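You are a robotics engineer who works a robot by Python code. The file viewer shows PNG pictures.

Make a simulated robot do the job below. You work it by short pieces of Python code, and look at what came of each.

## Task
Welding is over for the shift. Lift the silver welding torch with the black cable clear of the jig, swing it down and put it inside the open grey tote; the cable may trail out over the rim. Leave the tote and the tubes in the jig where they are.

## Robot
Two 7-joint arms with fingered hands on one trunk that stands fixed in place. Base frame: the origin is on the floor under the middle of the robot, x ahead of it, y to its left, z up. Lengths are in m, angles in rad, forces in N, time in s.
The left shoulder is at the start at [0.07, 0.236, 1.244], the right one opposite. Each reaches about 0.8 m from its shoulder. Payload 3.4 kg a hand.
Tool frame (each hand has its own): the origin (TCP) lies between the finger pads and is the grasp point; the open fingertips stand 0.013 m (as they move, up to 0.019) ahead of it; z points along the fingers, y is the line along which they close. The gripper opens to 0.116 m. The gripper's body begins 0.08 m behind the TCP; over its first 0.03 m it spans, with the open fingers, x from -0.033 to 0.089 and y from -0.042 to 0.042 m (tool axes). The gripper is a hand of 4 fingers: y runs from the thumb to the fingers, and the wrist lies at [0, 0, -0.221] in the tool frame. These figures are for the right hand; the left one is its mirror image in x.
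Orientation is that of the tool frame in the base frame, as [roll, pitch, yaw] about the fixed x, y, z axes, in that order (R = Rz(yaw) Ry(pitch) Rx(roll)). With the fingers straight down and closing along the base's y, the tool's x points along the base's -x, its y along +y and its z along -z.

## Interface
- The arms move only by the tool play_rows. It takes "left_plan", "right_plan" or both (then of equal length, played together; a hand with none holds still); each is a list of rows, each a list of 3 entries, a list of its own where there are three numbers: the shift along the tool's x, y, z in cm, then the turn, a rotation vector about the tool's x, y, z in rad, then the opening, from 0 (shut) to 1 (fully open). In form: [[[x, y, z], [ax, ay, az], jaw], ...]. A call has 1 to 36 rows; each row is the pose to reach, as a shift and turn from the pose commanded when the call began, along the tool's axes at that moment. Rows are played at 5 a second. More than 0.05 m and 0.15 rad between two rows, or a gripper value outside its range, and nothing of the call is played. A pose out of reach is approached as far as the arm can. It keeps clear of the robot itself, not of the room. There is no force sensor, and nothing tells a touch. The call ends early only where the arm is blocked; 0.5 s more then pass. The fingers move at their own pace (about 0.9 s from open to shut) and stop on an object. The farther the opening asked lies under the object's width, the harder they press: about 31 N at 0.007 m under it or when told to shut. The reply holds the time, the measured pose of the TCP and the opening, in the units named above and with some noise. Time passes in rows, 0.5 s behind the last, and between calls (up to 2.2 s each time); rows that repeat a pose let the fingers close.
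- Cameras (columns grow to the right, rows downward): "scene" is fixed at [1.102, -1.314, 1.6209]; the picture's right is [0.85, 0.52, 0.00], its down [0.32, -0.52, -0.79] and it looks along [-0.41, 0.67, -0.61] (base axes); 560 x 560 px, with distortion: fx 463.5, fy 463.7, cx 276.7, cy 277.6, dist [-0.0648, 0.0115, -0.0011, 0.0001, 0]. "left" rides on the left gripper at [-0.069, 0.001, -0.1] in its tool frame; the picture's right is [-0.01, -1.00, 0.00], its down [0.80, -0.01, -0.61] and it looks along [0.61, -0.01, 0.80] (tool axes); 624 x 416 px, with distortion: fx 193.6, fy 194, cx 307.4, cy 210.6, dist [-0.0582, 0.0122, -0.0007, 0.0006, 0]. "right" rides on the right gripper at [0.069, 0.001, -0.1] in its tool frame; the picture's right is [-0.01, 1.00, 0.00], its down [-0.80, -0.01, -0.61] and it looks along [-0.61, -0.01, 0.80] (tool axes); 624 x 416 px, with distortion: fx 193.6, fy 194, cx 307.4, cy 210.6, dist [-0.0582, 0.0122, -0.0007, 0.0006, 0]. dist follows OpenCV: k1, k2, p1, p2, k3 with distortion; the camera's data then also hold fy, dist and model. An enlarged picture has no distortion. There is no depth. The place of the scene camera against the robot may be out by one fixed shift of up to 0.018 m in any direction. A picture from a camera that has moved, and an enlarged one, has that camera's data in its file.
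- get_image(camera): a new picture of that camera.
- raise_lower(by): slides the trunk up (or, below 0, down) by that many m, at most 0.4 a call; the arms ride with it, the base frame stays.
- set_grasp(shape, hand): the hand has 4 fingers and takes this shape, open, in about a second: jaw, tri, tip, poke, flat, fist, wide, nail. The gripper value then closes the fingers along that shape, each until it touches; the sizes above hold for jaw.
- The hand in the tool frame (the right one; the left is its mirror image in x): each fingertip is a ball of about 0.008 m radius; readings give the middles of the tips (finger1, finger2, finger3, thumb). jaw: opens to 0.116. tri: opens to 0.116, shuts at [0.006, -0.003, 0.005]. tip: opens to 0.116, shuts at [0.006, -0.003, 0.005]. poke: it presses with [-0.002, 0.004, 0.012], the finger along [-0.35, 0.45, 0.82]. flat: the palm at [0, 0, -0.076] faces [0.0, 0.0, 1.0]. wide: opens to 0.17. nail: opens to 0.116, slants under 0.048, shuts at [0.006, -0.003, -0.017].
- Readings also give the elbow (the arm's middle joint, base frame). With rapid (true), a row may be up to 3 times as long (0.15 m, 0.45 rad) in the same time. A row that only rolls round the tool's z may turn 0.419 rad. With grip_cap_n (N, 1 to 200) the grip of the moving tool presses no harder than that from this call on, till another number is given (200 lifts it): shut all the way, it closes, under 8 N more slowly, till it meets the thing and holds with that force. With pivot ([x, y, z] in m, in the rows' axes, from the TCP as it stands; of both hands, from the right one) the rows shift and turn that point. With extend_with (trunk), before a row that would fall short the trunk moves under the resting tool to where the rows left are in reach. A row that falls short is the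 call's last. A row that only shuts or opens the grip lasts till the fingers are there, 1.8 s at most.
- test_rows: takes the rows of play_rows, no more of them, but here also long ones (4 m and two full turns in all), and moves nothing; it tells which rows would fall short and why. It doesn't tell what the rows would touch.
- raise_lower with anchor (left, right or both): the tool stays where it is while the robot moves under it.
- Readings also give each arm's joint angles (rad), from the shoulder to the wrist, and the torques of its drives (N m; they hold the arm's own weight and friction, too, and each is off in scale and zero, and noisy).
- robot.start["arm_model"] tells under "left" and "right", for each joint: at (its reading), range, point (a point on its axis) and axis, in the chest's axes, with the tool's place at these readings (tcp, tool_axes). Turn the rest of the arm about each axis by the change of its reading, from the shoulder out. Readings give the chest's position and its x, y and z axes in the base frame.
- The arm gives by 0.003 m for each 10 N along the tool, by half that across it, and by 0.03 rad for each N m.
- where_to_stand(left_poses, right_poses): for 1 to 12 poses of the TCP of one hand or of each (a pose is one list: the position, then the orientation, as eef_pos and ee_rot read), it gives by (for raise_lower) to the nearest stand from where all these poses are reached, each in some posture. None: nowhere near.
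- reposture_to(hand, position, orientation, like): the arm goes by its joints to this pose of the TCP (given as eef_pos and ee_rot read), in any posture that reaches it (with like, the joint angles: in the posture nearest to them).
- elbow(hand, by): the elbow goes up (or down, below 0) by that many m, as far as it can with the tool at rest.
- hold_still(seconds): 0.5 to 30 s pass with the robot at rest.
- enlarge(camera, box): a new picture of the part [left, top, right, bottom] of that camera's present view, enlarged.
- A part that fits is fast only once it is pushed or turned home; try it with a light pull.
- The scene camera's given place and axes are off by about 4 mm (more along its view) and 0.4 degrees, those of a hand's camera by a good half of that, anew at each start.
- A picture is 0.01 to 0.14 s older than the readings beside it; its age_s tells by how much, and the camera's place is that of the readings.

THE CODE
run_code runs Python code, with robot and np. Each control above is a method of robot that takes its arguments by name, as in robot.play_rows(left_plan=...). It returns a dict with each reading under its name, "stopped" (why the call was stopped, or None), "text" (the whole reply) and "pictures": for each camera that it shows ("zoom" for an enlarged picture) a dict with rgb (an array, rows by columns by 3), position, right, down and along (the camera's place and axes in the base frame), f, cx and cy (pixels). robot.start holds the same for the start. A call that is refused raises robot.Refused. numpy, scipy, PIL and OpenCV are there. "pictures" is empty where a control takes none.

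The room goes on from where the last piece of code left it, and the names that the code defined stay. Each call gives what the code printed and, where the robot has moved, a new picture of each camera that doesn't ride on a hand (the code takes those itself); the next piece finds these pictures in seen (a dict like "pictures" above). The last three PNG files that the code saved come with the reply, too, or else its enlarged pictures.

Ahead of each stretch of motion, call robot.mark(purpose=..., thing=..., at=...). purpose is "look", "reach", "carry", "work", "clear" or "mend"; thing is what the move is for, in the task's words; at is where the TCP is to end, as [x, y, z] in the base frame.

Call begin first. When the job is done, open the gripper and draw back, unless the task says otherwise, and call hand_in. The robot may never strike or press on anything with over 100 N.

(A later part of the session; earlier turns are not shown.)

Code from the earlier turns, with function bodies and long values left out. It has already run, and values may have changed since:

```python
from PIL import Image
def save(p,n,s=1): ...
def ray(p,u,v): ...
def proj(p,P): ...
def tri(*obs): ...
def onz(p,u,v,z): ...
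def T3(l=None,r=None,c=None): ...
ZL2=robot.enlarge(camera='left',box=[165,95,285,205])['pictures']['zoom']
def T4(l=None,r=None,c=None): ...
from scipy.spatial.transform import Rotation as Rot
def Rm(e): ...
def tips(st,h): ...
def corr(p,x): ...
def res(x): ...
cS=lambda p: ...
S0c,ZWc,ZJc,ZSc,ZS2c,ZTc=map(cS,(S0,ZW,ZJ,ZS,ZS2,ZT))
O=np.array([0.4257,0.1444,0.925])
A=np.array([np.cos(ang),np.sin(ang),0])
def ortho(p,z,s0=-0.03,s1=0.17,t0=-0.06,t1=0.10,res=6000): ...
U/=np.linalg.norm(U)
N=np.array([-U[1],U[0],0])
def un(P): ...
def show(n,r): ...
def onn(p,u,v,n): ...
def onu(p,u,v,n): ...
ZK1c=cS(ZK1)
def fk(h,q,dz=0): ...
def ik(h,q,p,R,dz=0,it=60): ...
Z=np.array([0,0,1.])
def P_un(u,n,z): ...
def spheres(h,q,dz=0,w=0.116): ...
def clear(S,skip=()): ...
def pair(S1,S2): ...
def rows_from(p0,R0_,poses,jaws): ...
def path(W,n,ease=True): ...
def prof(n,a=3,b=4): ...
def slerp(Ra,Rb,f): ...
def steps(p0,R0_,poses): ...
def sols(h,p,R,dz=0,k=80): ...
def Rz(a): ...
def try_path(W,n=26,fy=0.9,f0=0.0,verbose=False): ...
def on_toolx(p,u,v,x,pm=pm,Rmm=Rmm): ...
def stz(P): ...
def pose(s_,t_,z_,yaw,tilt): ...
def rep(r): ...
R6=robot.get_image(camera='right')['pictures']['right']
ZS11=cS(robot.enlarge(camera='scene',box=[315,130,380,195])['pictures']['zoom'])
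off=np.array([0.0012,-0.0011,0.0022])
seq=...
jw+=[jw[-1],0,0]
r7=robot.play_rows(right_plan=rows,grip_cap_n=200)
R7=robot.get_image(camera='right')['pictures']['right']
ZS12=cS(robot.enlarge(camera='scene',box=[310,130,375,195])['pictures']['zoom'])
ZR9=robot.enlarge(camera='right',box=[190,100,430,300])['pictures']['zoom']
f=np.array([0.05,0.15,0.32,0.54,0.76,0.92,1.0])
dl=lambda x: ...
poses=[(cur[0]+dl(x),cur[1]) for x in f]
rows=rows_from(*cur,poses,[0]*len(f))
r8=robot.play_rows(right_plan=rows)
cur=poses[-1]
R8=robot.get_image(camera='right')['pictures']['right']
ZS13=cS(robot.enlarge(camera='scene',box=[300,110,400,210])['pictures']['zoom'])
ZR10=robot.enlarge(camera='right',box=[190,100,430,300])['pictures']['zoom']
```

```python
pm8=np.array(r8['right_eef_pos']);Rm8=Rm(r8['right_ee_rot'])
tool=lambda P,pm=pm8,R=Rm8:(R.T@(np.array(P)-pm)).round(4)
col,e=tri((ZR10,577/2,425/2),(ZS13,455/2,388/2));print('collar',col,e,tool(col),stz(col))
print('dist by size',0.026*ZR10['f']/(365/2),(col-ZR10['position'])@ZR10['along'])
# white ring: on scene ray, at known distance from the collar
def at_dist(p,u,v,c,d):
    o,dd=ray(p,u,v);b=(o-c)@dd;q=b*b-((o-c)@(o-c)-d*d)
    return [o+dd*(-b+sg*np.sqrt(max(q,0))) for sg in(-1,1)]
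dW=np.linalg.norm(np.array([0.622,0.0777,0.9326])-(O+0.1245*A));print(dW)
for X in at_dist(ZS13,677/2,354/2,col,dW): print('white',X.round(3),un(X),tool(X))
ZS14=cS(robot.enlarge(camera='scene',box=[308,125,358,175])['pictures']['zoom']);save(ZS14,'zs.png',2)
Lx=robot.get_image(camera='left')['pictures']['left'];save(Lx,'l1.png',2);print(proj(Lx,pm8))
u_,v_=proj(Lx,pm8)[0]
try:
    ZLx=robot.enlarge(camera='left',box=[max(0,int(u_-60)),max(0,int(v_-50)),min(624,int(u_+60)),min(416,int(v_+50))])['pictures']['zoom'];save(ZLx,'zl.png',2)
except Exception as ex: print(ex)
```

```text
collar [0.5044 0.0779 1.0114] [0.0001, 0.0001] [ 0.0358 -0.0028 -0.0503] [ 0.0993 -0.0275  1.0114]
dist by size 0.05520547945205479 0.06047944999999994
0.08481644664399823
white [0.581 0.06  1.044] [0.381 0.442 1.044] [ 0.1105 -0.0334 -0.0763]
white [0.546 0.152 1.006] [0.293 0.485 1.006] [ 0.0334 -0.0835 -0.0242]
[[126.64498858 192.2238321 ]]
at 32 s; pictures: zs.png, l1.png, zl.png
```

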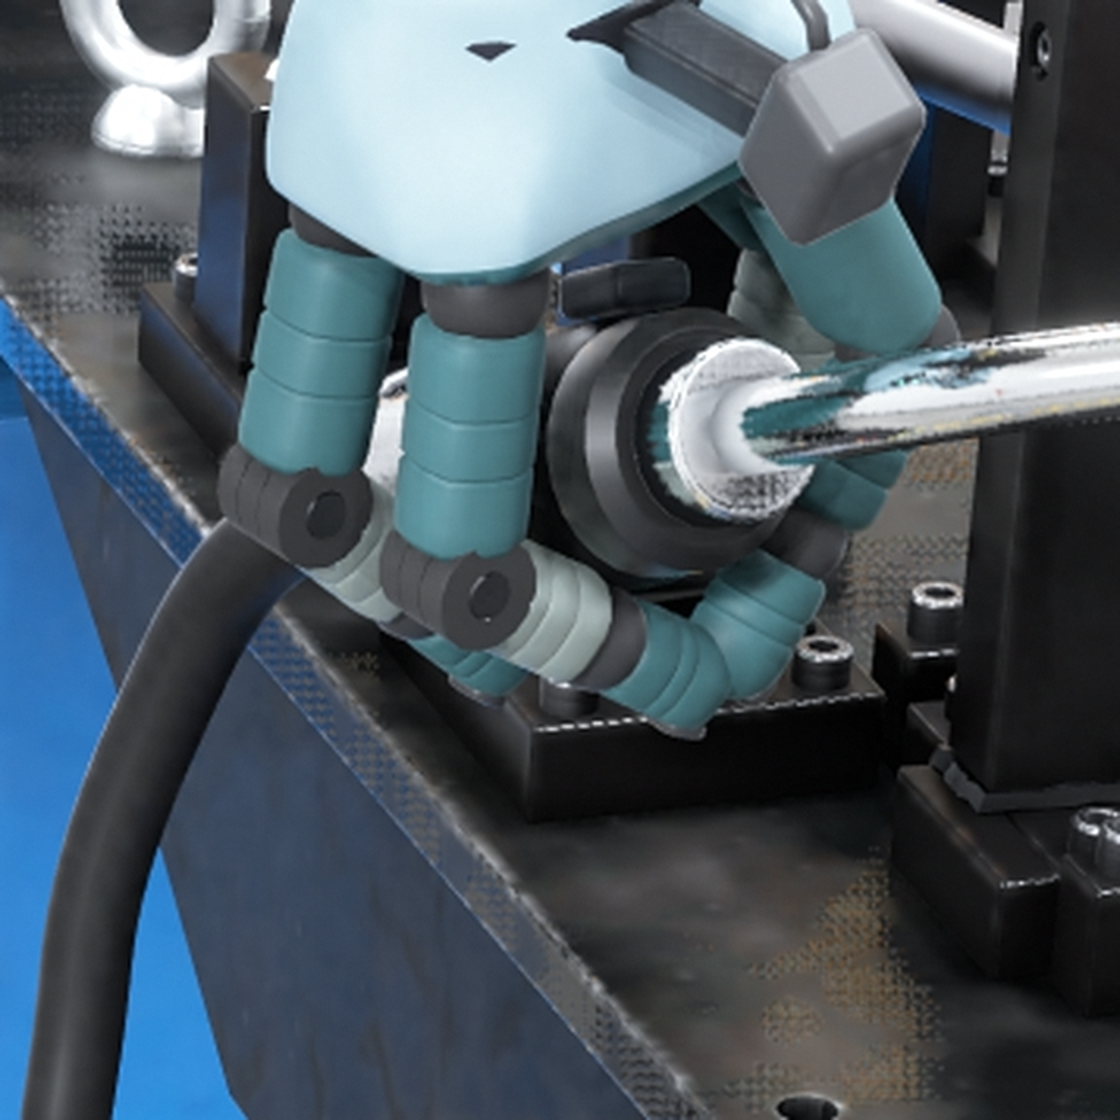

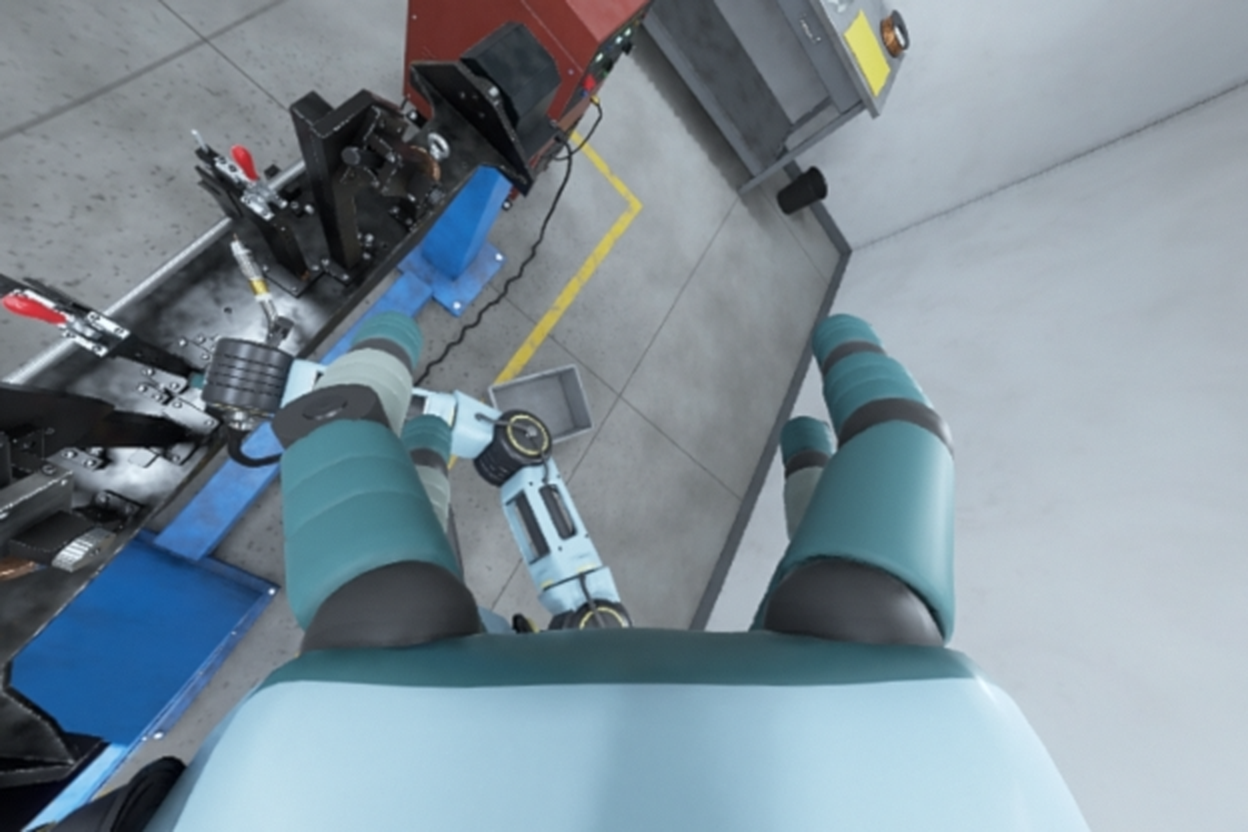

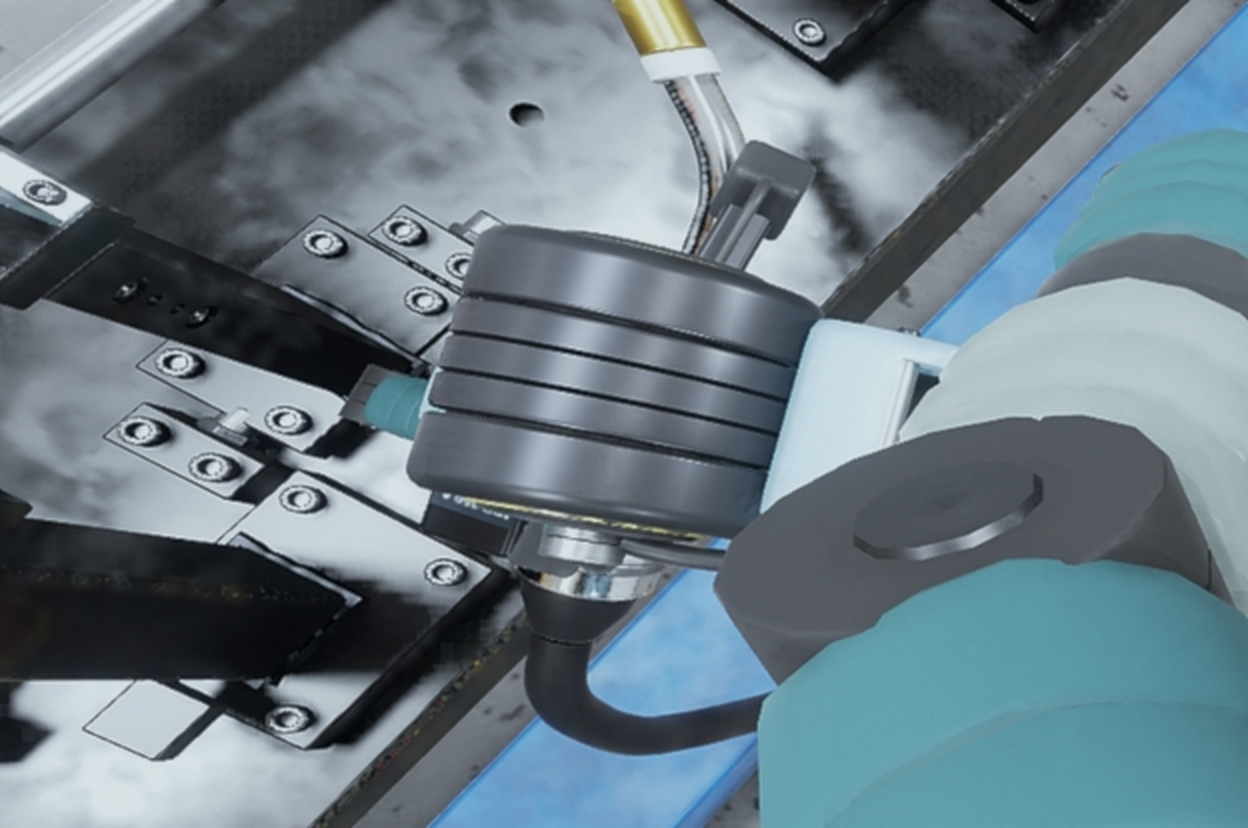

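```python
wr,e=tri((ZLx,680/2,66/2),(ZS13,677/2,354/2));print('white',wr,e,tool(wr),un(wr))
for X in at_dist(ZLx,557/2,640/2,col,0.1245): print('exit',X.round(4),tool(X),un(X))
print('collar now in ZS14',proj(ZS14,col)*2)
ZR11=robot.enlarge(camera='right',box=[190,100,430,300])
print({k:v for k,v in ZR11.items() if k not in('pictures',)})
ZR11=ZR11['pictures']['zoom']
a=ZR10['rgb'].astype(float);b=ZR11['rgb'].astype(float)
Image.fromarray(np.hstack([ZR10['rgb'],ZR11['rgb']])).save('cmp.png')
ZL12=robot.enlarge(camera='left',box=[70,60,230,240])['pictures']['zoom'];save(ZL12,'zl.png',2)
```

```text
white [0.5797 0.0608 1.0432] [0.0004, 0.0004] [ 0.1092 -0.0337 -0.0754] [0.38  0.442 1.043]
exit [0.3963 0.1108 1.0636] [-0.0741  0.0105 -0.1073] [0.212 0.353 1.064]
exit [0.4025 0.1355 0.9691] [-0.0812  0.01   -0.0097] [0.2   0.375 0.969]
collar now in ZS14 [[733.84158187 429.01016329]]
{'stopped': None, 'text': '2.00 times; it has an f, cx and cy of its own', '2.00 times; it has an f, cx and cy of its own': ''}
at 35 s; pictures: cmp.png, zl.png
```

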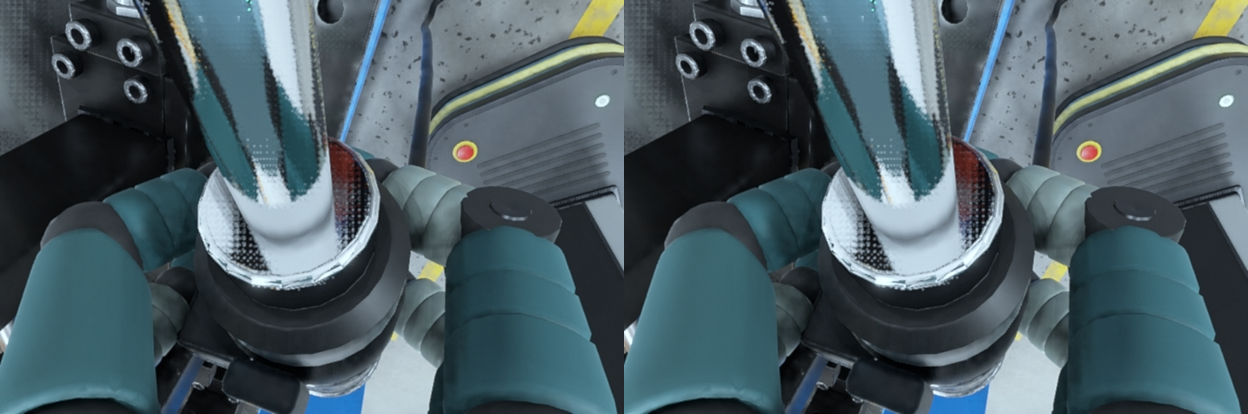

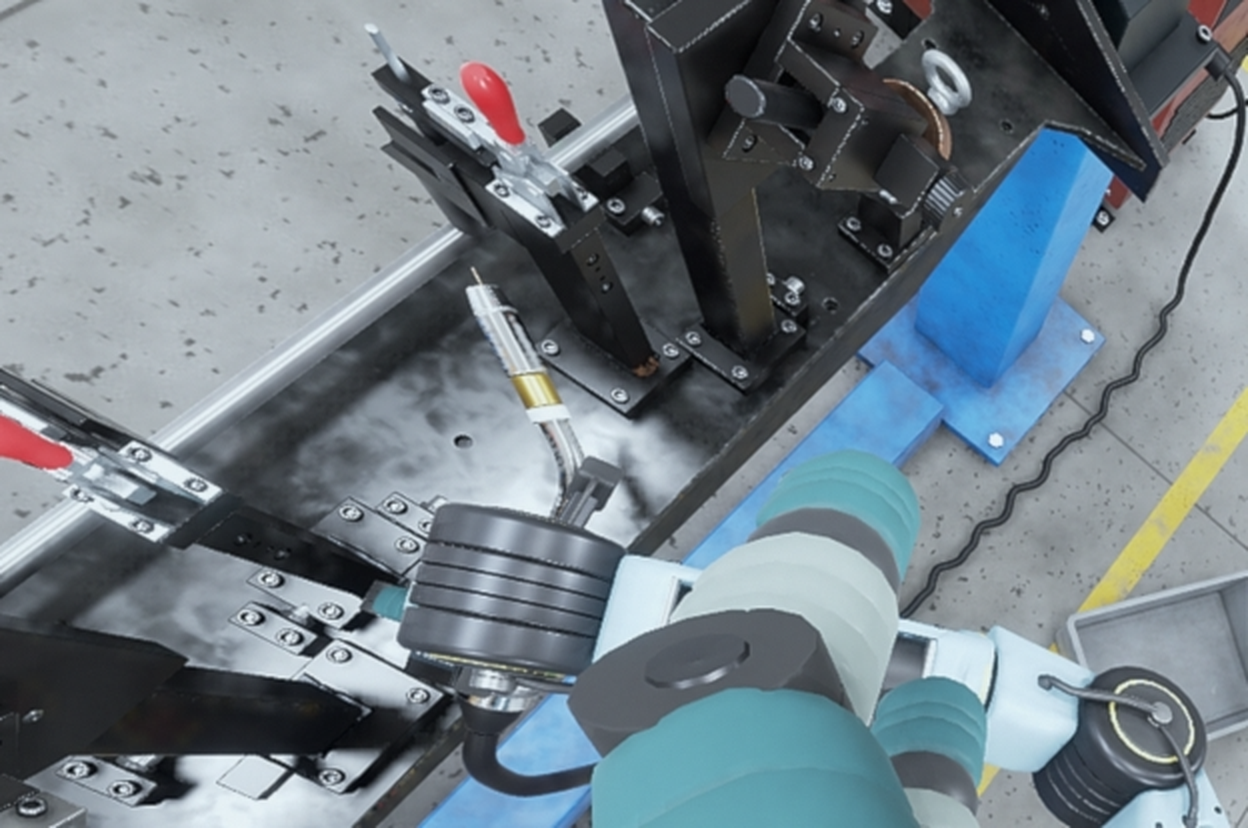

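```python
ex=np.array([-0.0812,0.010,-0.0097]);co=tool(col);wh=tool(wr)
tipc=[X for X in at_dist(ZL12,473/2,268/2,wr,0.082)];print('tip',[tool(X) for X in tipc],[un(X) for X in tipc])
tp=tool(tipc[0])
ax=(co-ex)/np.linalg.norm(co-ex)
TORCH=[(ex+ax*d,r,'torch') for d,r in[(-0.03,0.01),(0,0.01),(0.03,0.02),(0.06,0.02),(0.095,0.02),(0.125,0.013),(0.165,0.008)]]+[(wh+(tp-wh)*x,0.009,'nozzle') for x in(0,0.33,0.66,1)]
TORCH+=[(ex+ax*d+np.array([0,-0.022,0.008]),0.022,'block') for d in (0.04,0.06)]
def tsph(p,R): return [(p+R@c,r,nm) for c,r,nm in TORCH]
aw=cur[1]@ax;hd=np.arctan2(aw[1],aw[0]);pit=np.arcsin(aw[2]);print('heading',np.degrees(hd),'pitch',np.degrees(pit))
side=np.array([-np.sin(hd),np.cos(hd),0]);Rh=cur[1].copy()
def Rc(level,yaw): return Rz(np.radians(yaw))@Rot.from_rotvec(side*np.radians(level)).as_matrix()@Rh
STG=np.array([0.43,-0.30,0.985]);YF=-80
n=27
PC,fC=path([cur[0],P_un(0.272,0.33,0.972),P_un(0.31,0.21,0.982),STG],n)
ss=lambda x:(lambda y:y*y*(3-2*y))(np.clip(x,0,1))
posC=[(p,Rc(21*ss(f/0.33),YF*ss((f-0.2)/0.8))) for p,f in zip(PC,fC)]
print(steps(*cur,posC))
q=np.array(r8['right_joint angles']);SLs=spheres('left',r8['left_joint angles'])
for i,(p,R) in enumerate(posC):
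    q,e=ik('right',q,p,R);S=spheres('right',q,w=0.03)
    print(i,un(p),round(e,3),clear(S),clear(tsph(p,R)),pair(S,SLs)[0],q.round(2))
qS=q.copy()
rowsC=rows_from(*cur,posC,[0]*n)
print(robot.test_rows(right_plan=rowsC)['text'])
RF=Rc(10,YF);PF=np.array([0.435,-0.585,0.028])
print('exit,tip in tote',PF+RF@ex,PF+RF@tp)
for dz in(-0.66,-0.68,-0.70,-0.72,-0.74):
    q=qS.copy()
    for p,R in [(STG+[0,0,dz],Rc(21,YF)),(np.array([0.435,-0.45,0.27]),Rc(21,YF)),(np.array([0.435,-0.58,0.22]),Rc(21,YF)),(PF+[0,0,0.08],Rc(18,YF)),(PF,RF)]: q,e=ik('right',q,p,R,dz,it=150)
    print(dz,q.round(2),round(e,4),fk('right',q,dz)[2][[3,5]].round(3).tolist())
```

```text
tip [array([ 0.1537, -0.0827, -0.1239]), array([ 0.1683, -0.0905, -0.0722])] [array([0.416, 0.486, 1.102]), array([0.425, 0.509, 1.054])]
heading -29.428068177714582 pitch 19.954850705848997
(np.float64(0.019080654494738676), 0.10941612240149907)
0 [0.275 0.401 0.964] 0.0 (0.015, 'wrist', 'head1') (0.022, 'nozzle', 'post4') 0.292 [ 1.11  0.03 -1.22  1.38 -2.14  1.54  0.18]
1 [0.274 0.39  0.965] 0.0 (0.019, 'wrist', 'head1') (0.022, 'nozzle', 'post4') 0.289 [ 1.09  0.06 -1.22  1.44 -2.14  1.55  0.2 ]
2 [0.272 0.373 0.967] 0.0 (0.03, 'wrist', 'head1') (0.025, 'nozzle', 'post4') 0.288 [ 1.07  0.11 -1.2   1.53 -2.11  1.57  0.22]
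3 [0.271 0.354 0.969] 0.0 (0.048, 'wrist', 'head1') (0.034, 'nozzle', 'post4') 0.293 [ 1.04  0.17 -1.17  1.6  -2.06  1.59  0.23]
4 [0.271 0.335 0.971] 0.0 (0.062, 'tip', 'bed') (0.046, 'nozzle', 'post4') 0.303 [ 1.    0.23 -1.13  1.66 -2.    1.6   0.23]
5 [0.274 0.316 0.973] 0.0 (0.073, 'tip', 'bed') (0.061, 'nozzle', 'post4') 0.306 [ 0.97  0.3  -1.09  1.72 -1.94  1.61  0.22]
6 [0.277 0.298 0.975] 0.0 (0.086, 'tip', 'bed') (0.066, 'nozzle', 'post3') 0.306 [ 0.93  0.36 -1.05  1.77 -1.88  1.61  0.22]
7 [0.28  0.279 0.977] 0.0 (0.101, 'tip', 'bed') (0.076, 'nozzle', 'post3') 0.306 [ 0.89  0.42 -1.02  1.83 -1.84  1.61  0.24]
8 [0.284 0.26  0.979] 0.0 (0.117, 'tip', 'bed') (0.089, 'nozzle', 'ring3') 0.304 [ 0.85  0.49 -0.98  1.91 -1.82  1.6   0.29]
9 [0.29  0.242 0.98 ] 0.0 (0.134, 'tip', 'bed') (0.096, 'nozzle', 'ring3') 0.303 [ 0.81  0.57 -0.96  2.   -1.82  1.59  0.35]
10 [0.299 0.225 0.981] 0.0 (0.151, 'tip', 'bed') (0.112, 'nozzle', 'ring3') 0.303 [ 0.77  0.65 -0.92  2.08 -1.83  1.57  0.42]
11 [0.31  0.21  0.982] 0.0 (0.167, 'tip', 'bed') (0.133, 'nozzle', 'knob3') 0.305 [ 0.73  0.73 -0.88  2.15 -1.83  1.55  0.48]
12 [0.323 0.196 0.982] 0.0 (0.181, 'tip', 'bed') (0.153, 'nozzle', 'knob3') 0.309 [ 0.69  0.81 -0.84  2.2  -1.83  1.51  0.55]
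13 [0.337 0.183 0.983] 0.0 (0.192, 'tip', 'bed') (0.18, 'nozzle', 'knob3') 0.313 [ 0.64  0.89 -0.8   2.25 -1.84  1.47  0.62]
14 [0.35  0.169 0.983] 0.0 (0.204, 'tip', 'bed') (0.205, 'block', 'bed') 0.319 [ 0.59  0.97 -0.75  2.3  -1.84  1.43  0.7 ]
15 [0.364 0.156 0.984] 0.0 (0.215, 'tip', 'bed') (0.213, 'torch', 'head1') 0.325 [ 0.54  1.06 -0.7   2.33 -1.85  1.38  0.77]
16 [0.379 0.144 0.984] 0.0 (0.226, 'tip', 'bed') (0.219, 'torch', 'bed') 0.331 [ 0.49  1.14 -0.66  2.36 -1.85  1.32  0.85]
17 [0.394 0.133 0.984] 0.0 (0.236, 'palm', 'knob3') (0.221, 'torch', 'bed') 0.338 [ 0.44  1.23 -0.62  2.38 -1.85  1.26  0.92]
18 [0.41  0.122 0.984] 0.0 (0.241, 'fing', 'knob3') (0.224, 'torch', 'bed') 0.344 [ 0.4   1.31 -0.58  2.39 -1.84  1.2   0.99]
19 [0.426 0.112 0.985] 0.0 (0.243, 'fing', 'knob3') (0.226, 'torch', 'bed') 0.346 [ 0.36  1.39 -0.55  2.39 -1.83  1.14  1.06]
20 [0.443 0.103 0.985] 0.0 (0.246, 'fing', 'knob3') (0.229, 'torch', 'bed') 0.346 [ 0.34  1.46 -0.54  2.38 -1.82  1.08  1.11]
21 [0.46  0.095 0.985] 0.0 (0.249, 'fing', 'knob3') (0.232, 'torch', 'bed') 0.346 [ 0.32  1.52 -0.53  2.36 -1.8   1.03  1.14]
22 [0.478 0.088 0.985] 0.0 (0.253, 'fing', 'knob3') (0.229, 'torch', 'knob3') 0.346 [ 0.32  1.56 -0.53  2.32 -1.78  0.99  1.14]
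23 [0.495 0.083 0.985] 0.0 (0.254, 'box', 'knob3') (0.223, 'torch', 'knob3') 0.346 [ 0.31  1.58 -0.53  2.28 -1.75  0.97  1.12]
24 [0.507 0.08  0.985] 0.0 (0.255, 'box', 'knob3') (0.219, 'torch', 'knob3') 0.346 [ 0.32  1.58 -0.53  2.24 -1.72  0.97  1.09]
25 [0.515 0.078 0.985] 0.0 (0.255, 'box', 'knob3') (0.218, 'torch', 'knob3') 0.346 [ 0.32  1.58 -0.53  2.22 -1.71  0.97  1.07]
26 [0.519 0.077 0.985] 0.0 (0.255, 'box', 'knob3') (0.217, 'torch', 'knob3') 0.346 [ 0.32  1.58 -0.53  2.21 -1.7   0.97  1.06]
every row is in reach
right fingertips at the last pose, as now bent (base frame): [[0.419, -0.316, 0.98], [0.422, -0.277, 0.989], [0.465, -0.297, 0.996], [0.429, -0.32, 0.983]]
exit,tip in tote [ 0.45161496 -0.50709475  0.04902962] [ 0.4203778  -0.76729275  0.13921931]
-0.66 [ 0.56  0.78 -0.68  0.31 -1.5   0.82 -0.53] 0.0077 [[0.2, -0.415, 0.42], [0.37, -0.595, 0.242]]
-0.68 [ 0.53  0.9  -0.85  0.49 -1.38  0.81 -0.42] 0.0 [[0.182, -0.436, 0.412], [0.373, -0.601, 0.24]]
-0.7 [ 0.48  1.01 -0.87  0.69 -1.39  0.8  -0.29] 0.0001 [[0.163, -0.456, 0.407], [0.373, -0.601, 0.24]]
-0.72 [ 0.45  1.1  -0.88  0.82 -1.39  0.8  -0.2 ] 0.0 [[0.151, -0.469, 0.402], [0.373, -0.601, 0.24]]
-0.74 [ 0.44  1.17 -0.88  0.92 -1.39  0.8  -0.14] 0.0 [[0.141, -0.48, 0.397], [0.373, -0.601, 0.24]]
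at 37 s; pictures: scene
```

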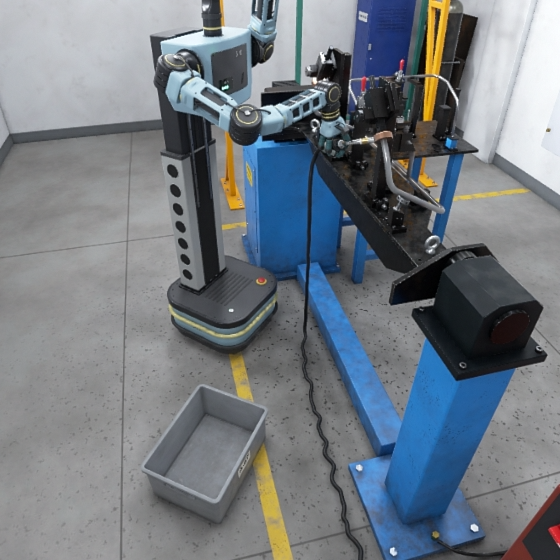

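```python
tp=np.array([0.166,-0.089,-0.082])
TORCH=[t for t in TORCH if t[2]!='nozzle']+[(wh+(tp-wh)*x,0.009,'nozzle') for x in(0,0.33,0.66,1)]
STG=np.array([0.45,-0.235,0.975]);n=26
PC,fC=path([cur[0],P_un(0.268,0.335,0.97),P_un(0.31,0.225,0.975),STG],n)
posC=[(p,Rc(21*ss((f-0.03)/0.36),YF*ss((f-0.2)/0.8))) for p,f in zip(PC,fC)]
print(steps(*cur,posC))
q=np.array(r8['right_joint angles']);mins=[]
for i,(p,R) in enumerate(posC):
    q,e=ik('right',q,p,R);S=spheres('right',q,w=0.03);mins.append((clear(S),clear(tsph(p,R))))
print(mins[:7],min(m[1] for m in mins),q.round(2))
rowsC=rows_from(*cur,posC,[0]*n)
tt=robot.test_rows(right_plan=rowsC)['text'];print(tt)
if tt.startswith('every row') and min(m[1] for m in mins)[0]>0.008 and q[1]<1.45:
    robot.mark(purpose='carry',thing='silver welding torch',at=STG.tolist())
    r9=robot.play_rows(right_plan=rowsC);cur=posC[-1];rep(r9);print(r9['left_elbow'])
    R9=robot.get_image(camera='right')['pictures']['right'];save(R9,'r1.png',2)
    ZS15=cS(robot.enlarge(camera='scene',box=[190,70,390,270])['pictures']['zoom']);save(ZS15,'zs.png',2)
    L9=robot.get_image(camera='left')['pictures']['left'];save(L9,'l1.png',2)
```

```text
(np.float64(0.01720790839424513), 0.11392102484028928)
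[((0.015, 'wrist', 'head1'), (0.014, 'nozzle', 'post4')), ((0.016, 'wrist', 'head1'), (0.016, 'nozzle', 'post4')), ((0.022, 'wrist', 'head1'), (0.018, 'nozzle', 'post4')), ((0.036, 'wrist', 'head1'), (0.02, 'nozzle', 'post4')), ((0.054, 'wrist', 'head1'), (0.027, 'nozzle', 'post4')), ((0.066, 'tip', 'bed'), (0.039, 'nozzle', 'post4')), ((0.076, 'tip', 'bed'), (0.055, 'nozzle', 'post4'))] (0.014, 'nozzle', 'post4') [ 0.45  1.2  -0.59  2.2  -1.98  1.25  1.21]
every row is in reach
right fingertips at the last pose, as now bent (base frame): [[0.439, -0.251, 0.97], [0.442, -0.212, 0.979], [0.485, -0.231, 0.986], [0.449, -0.255, 0.973]]
time_s: 44.6
right_eef_pos: [0.4502, -0.2357, 0.9744]
right_ee_rot: [-2.9, 0.361, -1.93]
right_grip_width: 0.0265
right_fingertips: [[0.0188, 0.0047, -0.0028], [-0.0193, 0.0159, 0.0005], [-0.02, -0.0307, 0.0045], [0.0178, -0.0057, -0.0019]]
right_joint angles: [0.447, 1.196, -0.581, 2.204, -1.991, 1.264, 1.21]
right_joint torques: [9.18, 5.41, 6.42, 2.85, -0.26, -0.99, 0.46]
right_elbow: [0.1417, -0.4843, 1.1512]
right joints allow a turn about the tool's z of: [2.443, -4.189]
trunk travel left (down, up): [-0.751, 0.189]
stopped None stz [ 0.1811 -0.3351  0.9744]
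[0.1636, 0.1664, 1.4922]
at 47 s; pictures: scene, r1.png, zs.png, l1.png
```

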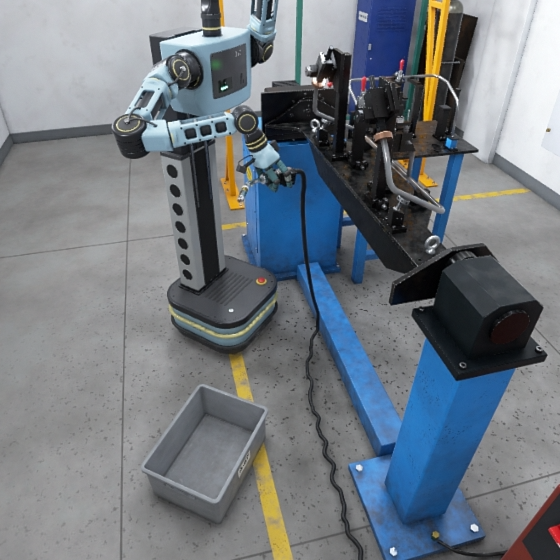

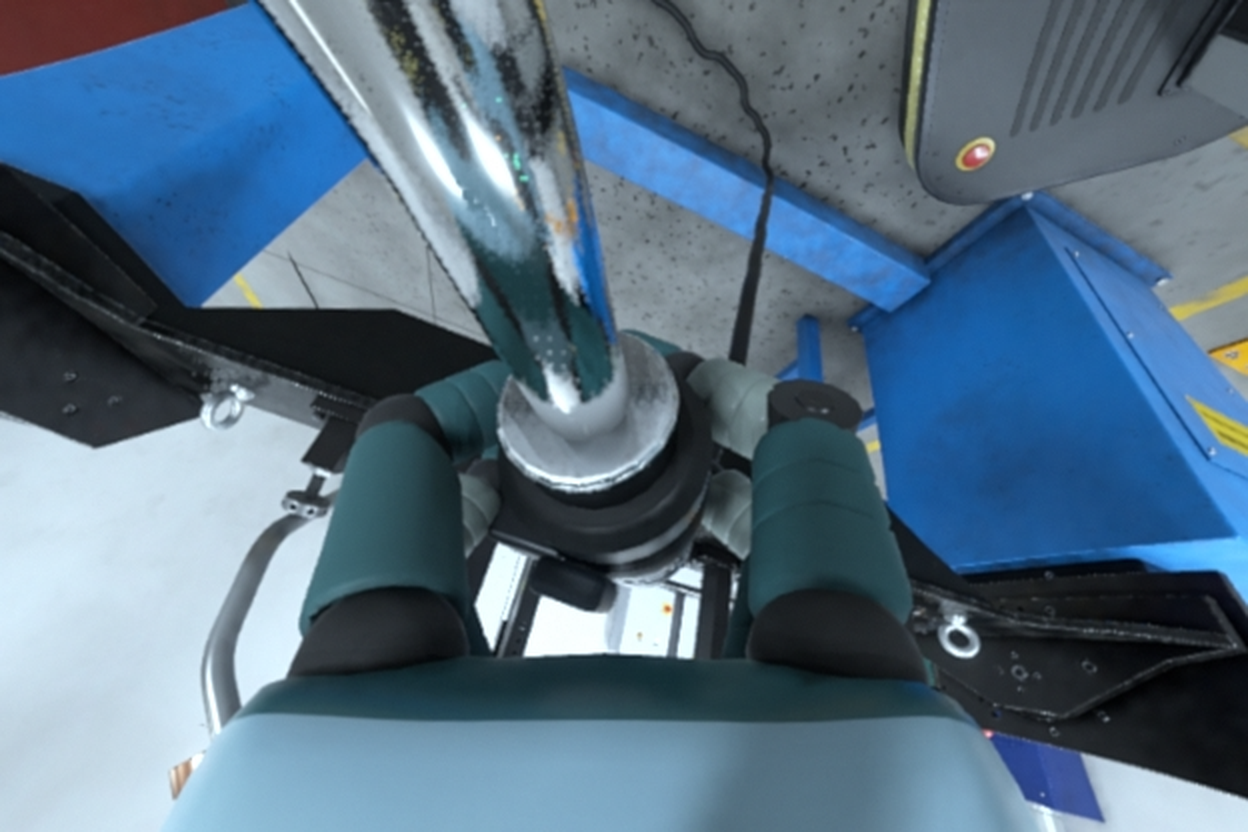

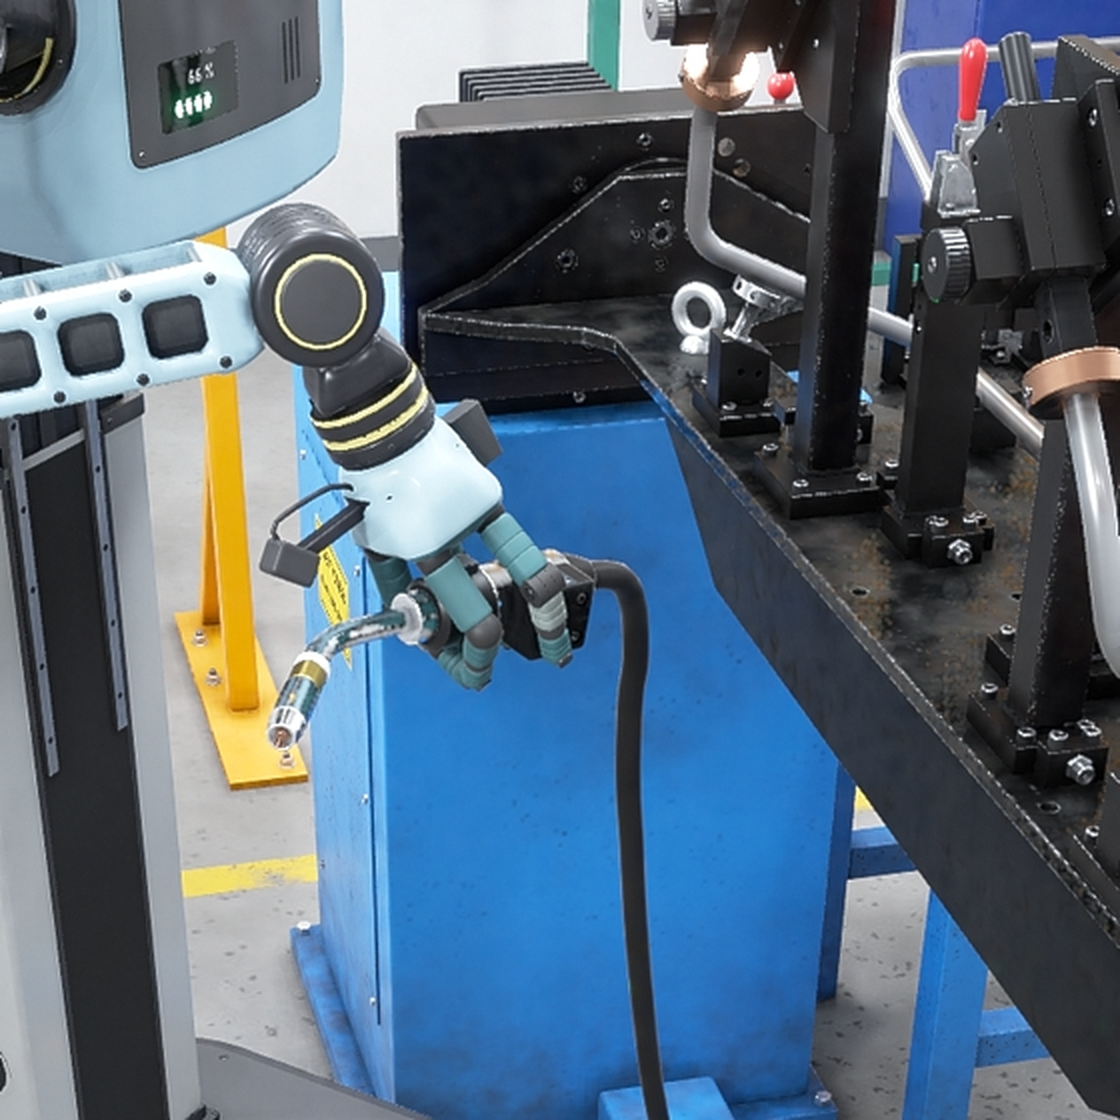

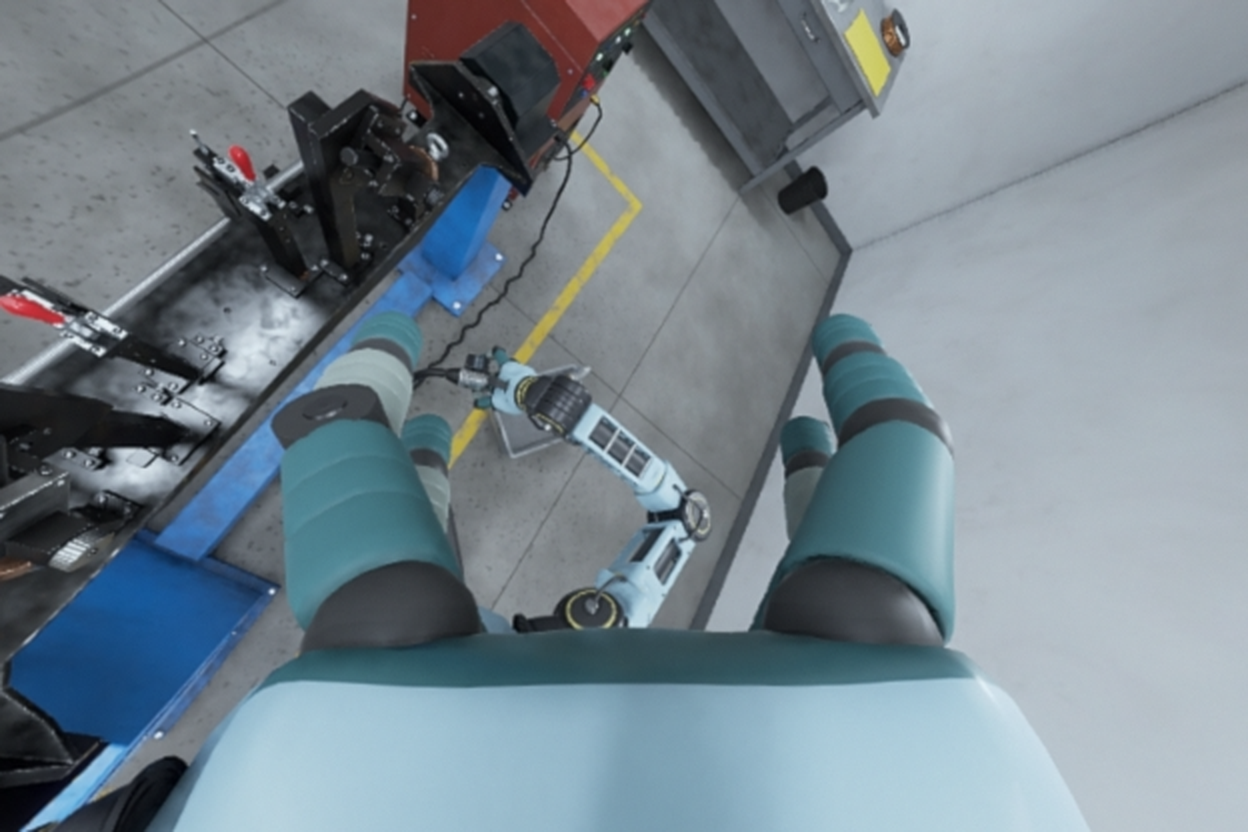

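```python
ZE=robot.enlarge(camera='right',box=[490,250,624,416])['pictures']['zoom'];save(ZE,'zr.png',2)
ZSh=cS(robot.enlarge(camera='scene',box=[200,0,330,150])['pictures']['zoom']);save(ZSh,'zs.png',2)
print('plate bottom corner',tri((R9,1230/2,574/2),(ZK1c,198/2,1033/2)))
print('wing tip',tri((R9,1236/2,648/2),(ZK1c,228/2,878/2)))
print(r9['left_joint angles'],fk('left',r9['left_joint angles'])[2].round(3))
for dz in np.arange(0,-0.76,-0.08): print(round(dz,2),clear(spheres('left',r9['left_joint angles'],dz),skip=('wing',)),clear(spheres('right',r9['right_joint angles'],dz)))
```

```text
plate bottom corner (array([-0.    ,  0.3597,  0.8249]), [0.0042, 0.0042])
wing tip (array([0.0274, 0.3514, 0.9042]), [0.0003, 0.0003])
[2.754, -0.162, -1.306, 0.548, -1.114, 1.644, -0.466] [[ 0.071  0.169  1.244]
 [ 0.071  0.236  1.244]
 [ 0.102  0.223  1.319]
 [ 0.164  0.164  1.493]
 [ 0.193  0.124  1.581]
 [ 0.226 -0.007  1.737]
 [ 0.258 -0.035  1.702]]
0.0 (0.147, 'upper', 'head1') (0.191, 'tip', 'ring3')
-0.08 (0.106, 'upper', 'endplate') (0.207, 'tip', 'bed')
-0.16 (0.06, 'upper', 'endplate') (0.207, 'tip', 'bed')
-0.24 (0.053, 'upper', 'endplate') (0.207, 'tip', 'bed')
-0.32 (0.053, 'upper', 'endplate') (0.221, 'tip', 'bed')
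-0.4 (0.053, 'upper', 'endplate') (0.25, 'fing', 'bed')
-0.48 (0.071, 'upper', 'endplate') (0.281, 'box', 'bed')
-0.56 (0.088, 'elbow', 'ring1') (0.31, 'wrist', 'bed')
-0.64 (0.09, 'elbow', 'bed') (0.345, 'wrist', 'bed')
-0.72 (0.09, 'elbow', 'bed') (0.393, 'wrist', 'bed')
at 50 s; pictures: zr.png, zs.png
```

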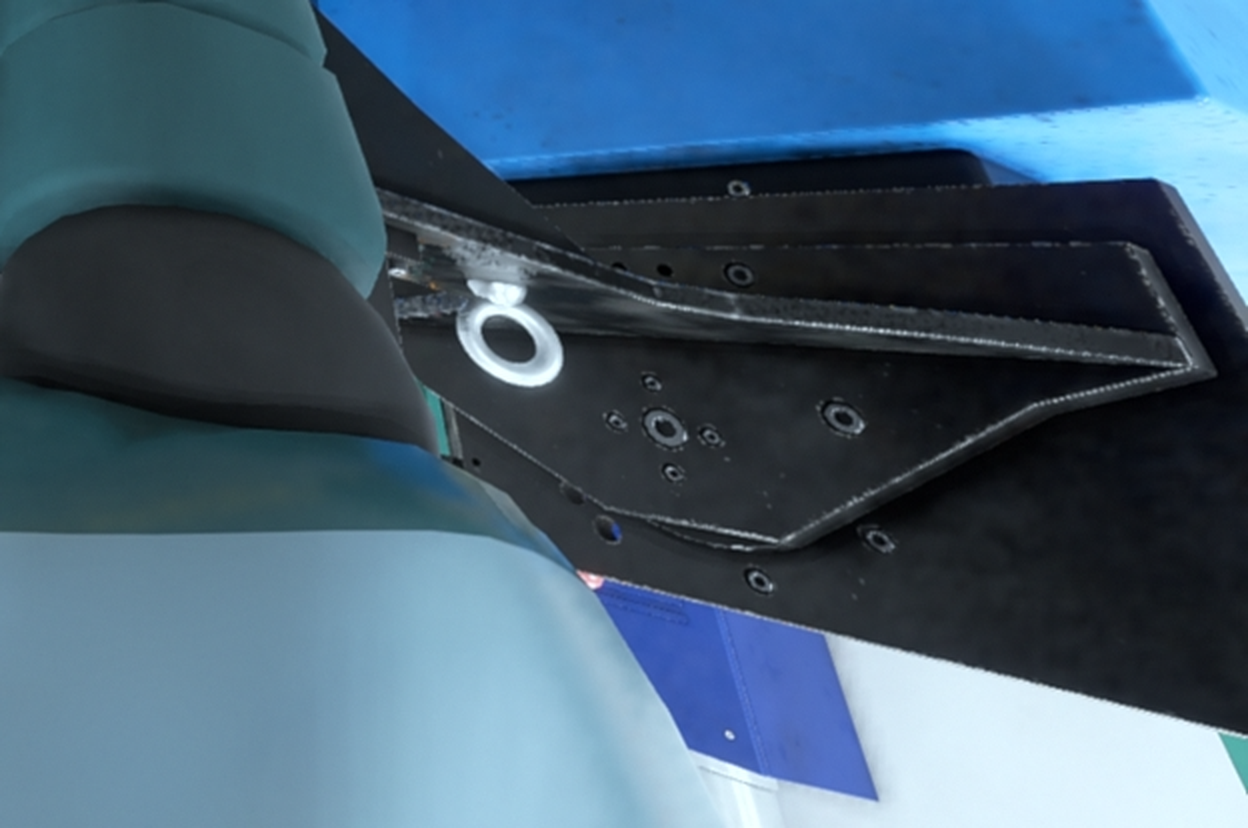

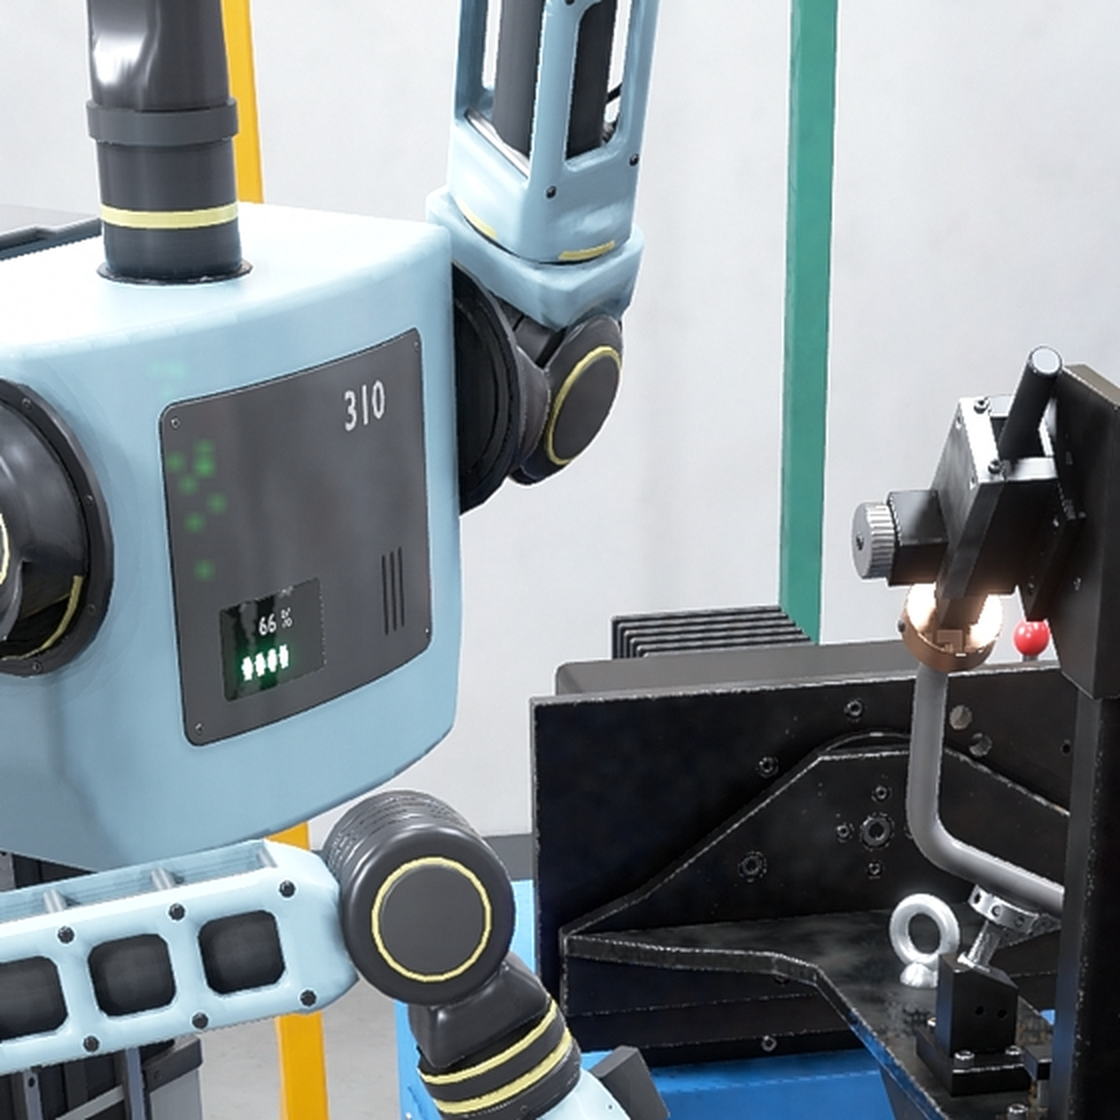

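```python
robot.mark(purpose='carry',thing='silver welding torch',at=(STG+[0,0,-0.71]).round(3).tolist())
r10=robot.raise_lower(by=-0.38);rep(r10);print(r10['chest position'],r10['left_eef_pos'],r10['left_joint torques'])
R10=robot.get_image(camera='right')['pictures']['right'];save(R10,'r1.png',1.5)
ZS16=cS(robot.enlarge(camera='scene',box=[110,40,430,440])['pictures']['zoom']);save(ZS16,'zs.png',2)
```

```text
time_s: 55.5
right_eef_pos: [0.4501, -0.2352, 0.5977]
right_ee_rot: [-2.905, 0.382, -1.931]
right_grip_width: 0.0202
right_fingertips: [[0.0192, 0.005, -0.0014], [-0.0194, -0.0038, -0.0067], [-0.019, -0.0121, -0.0006], [0.0178, -0.0057, -0.0019]]
right_joint angles: [0.417, 1.199, -0.545, 2.204, -1.974, 1.25, 1.201]
right_joint torques: [7.12, 5.79, 4.88, 2.72, -0.26, -0.46, 0.0]
right_elbow: [0.1378, -0.4851, 0.7703]
trunk travel left (down, up): [-0.371, 0.569]
stopped None stz [ 0.1808 -0.3347  0.5977]
[0.0023, -0.0006, 0.8643] [0.3552, -0.1211, 1.2136] [3.25, 5.06, 1.64, -2.39, -0.28, -0.72, -0.03]
at 56 s; pictures: scene, r1.png, zs.png
```

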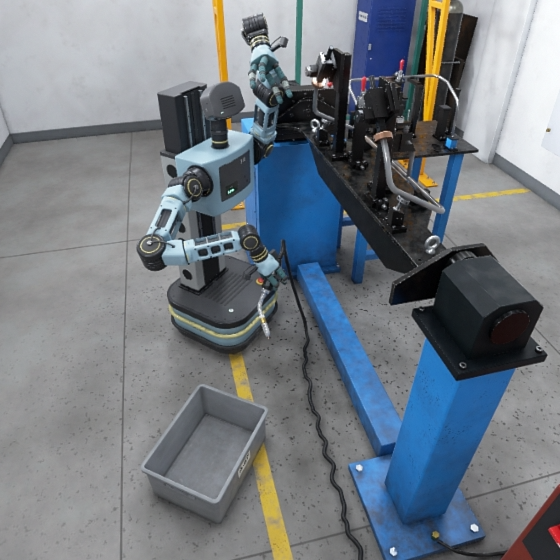

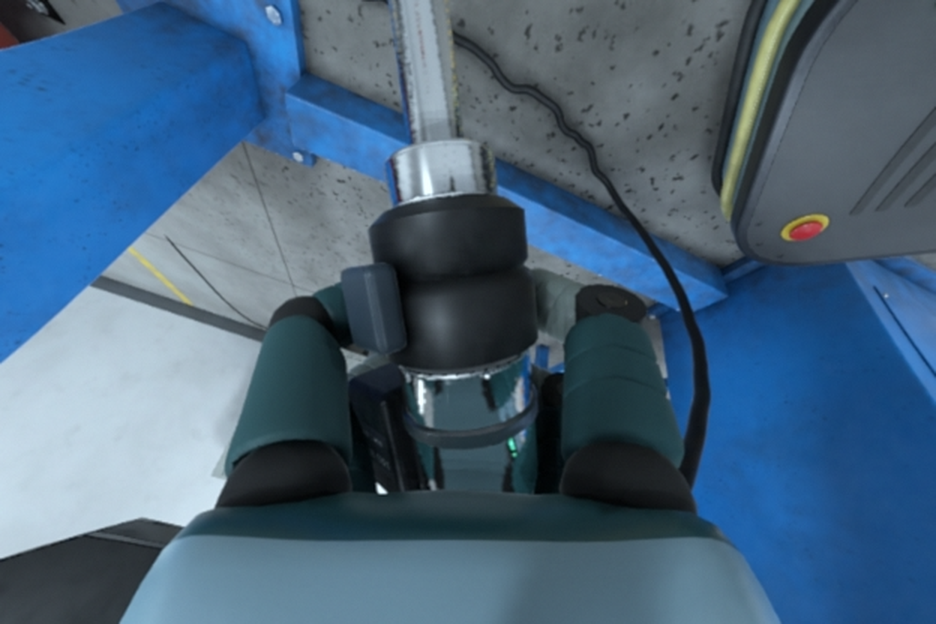

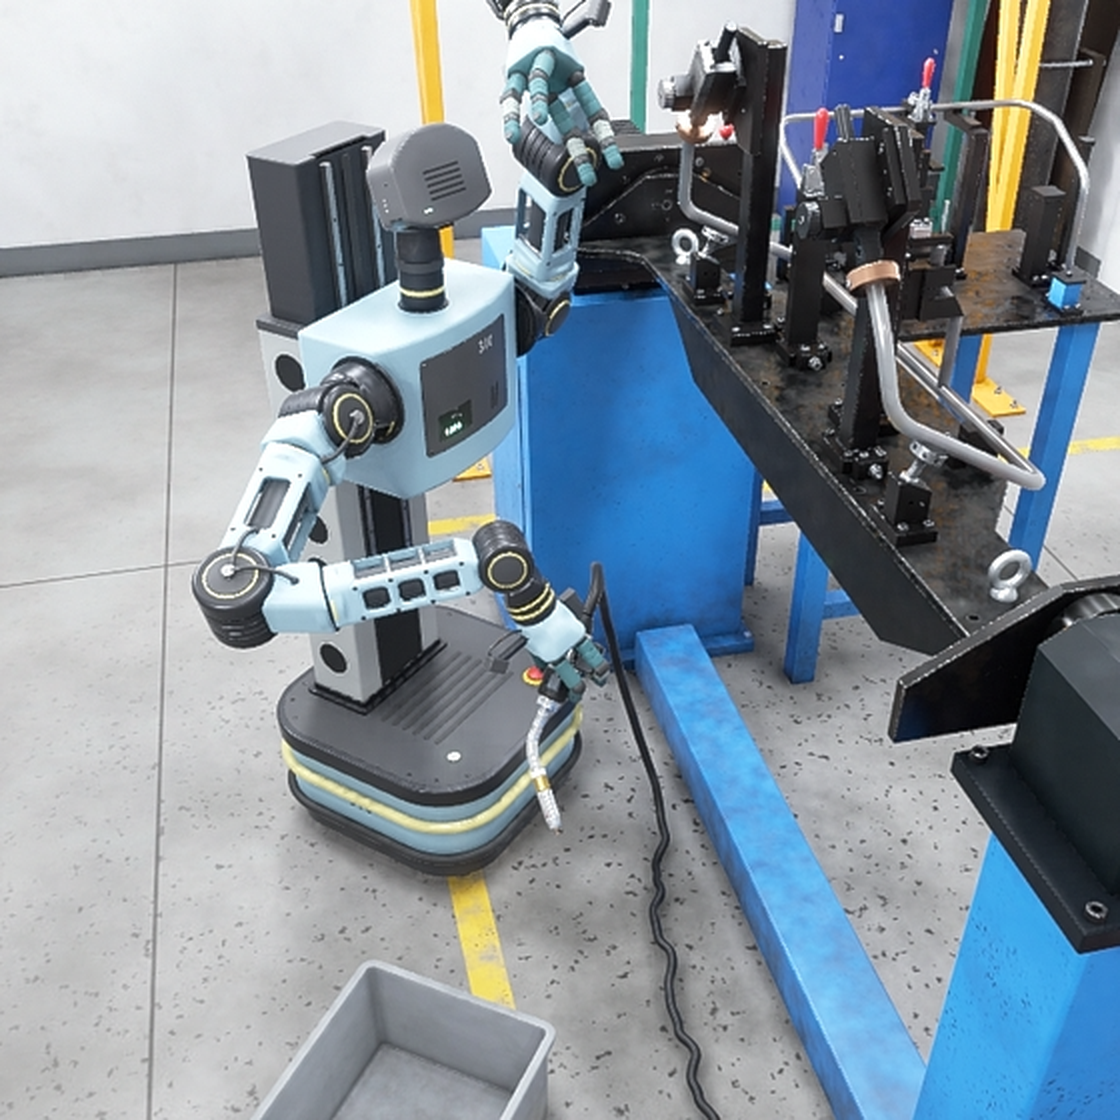

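```python
ZS17=cS(robot.enlarge(camera='scene',box=[235,235,325,345])['pictures']['zoom']);save(ZS17,'zs.png',2)
ZR12=robot.enlarge(camera='right',box=[170,60,450,350])['pictures']['zoom'];save(ZR12,'zr.png',2)
L10=robot.get_image(camera='left')['pictures']['left']
u_,v_=proj(L10,r10['right_eef_pos'])[0];print(u_,v_)
ZL13=robot.enlarge(camera='left',box=[int(u_-55),int(v_-45),int(u_+65),int(v_+45)])['pictures']['zoom'];save(ZL13,'zl.png',2)
```

```text
243.61043959305673 188.3155659089081
at 56 s; pictures: zs.png, zr.png, zl.png
```

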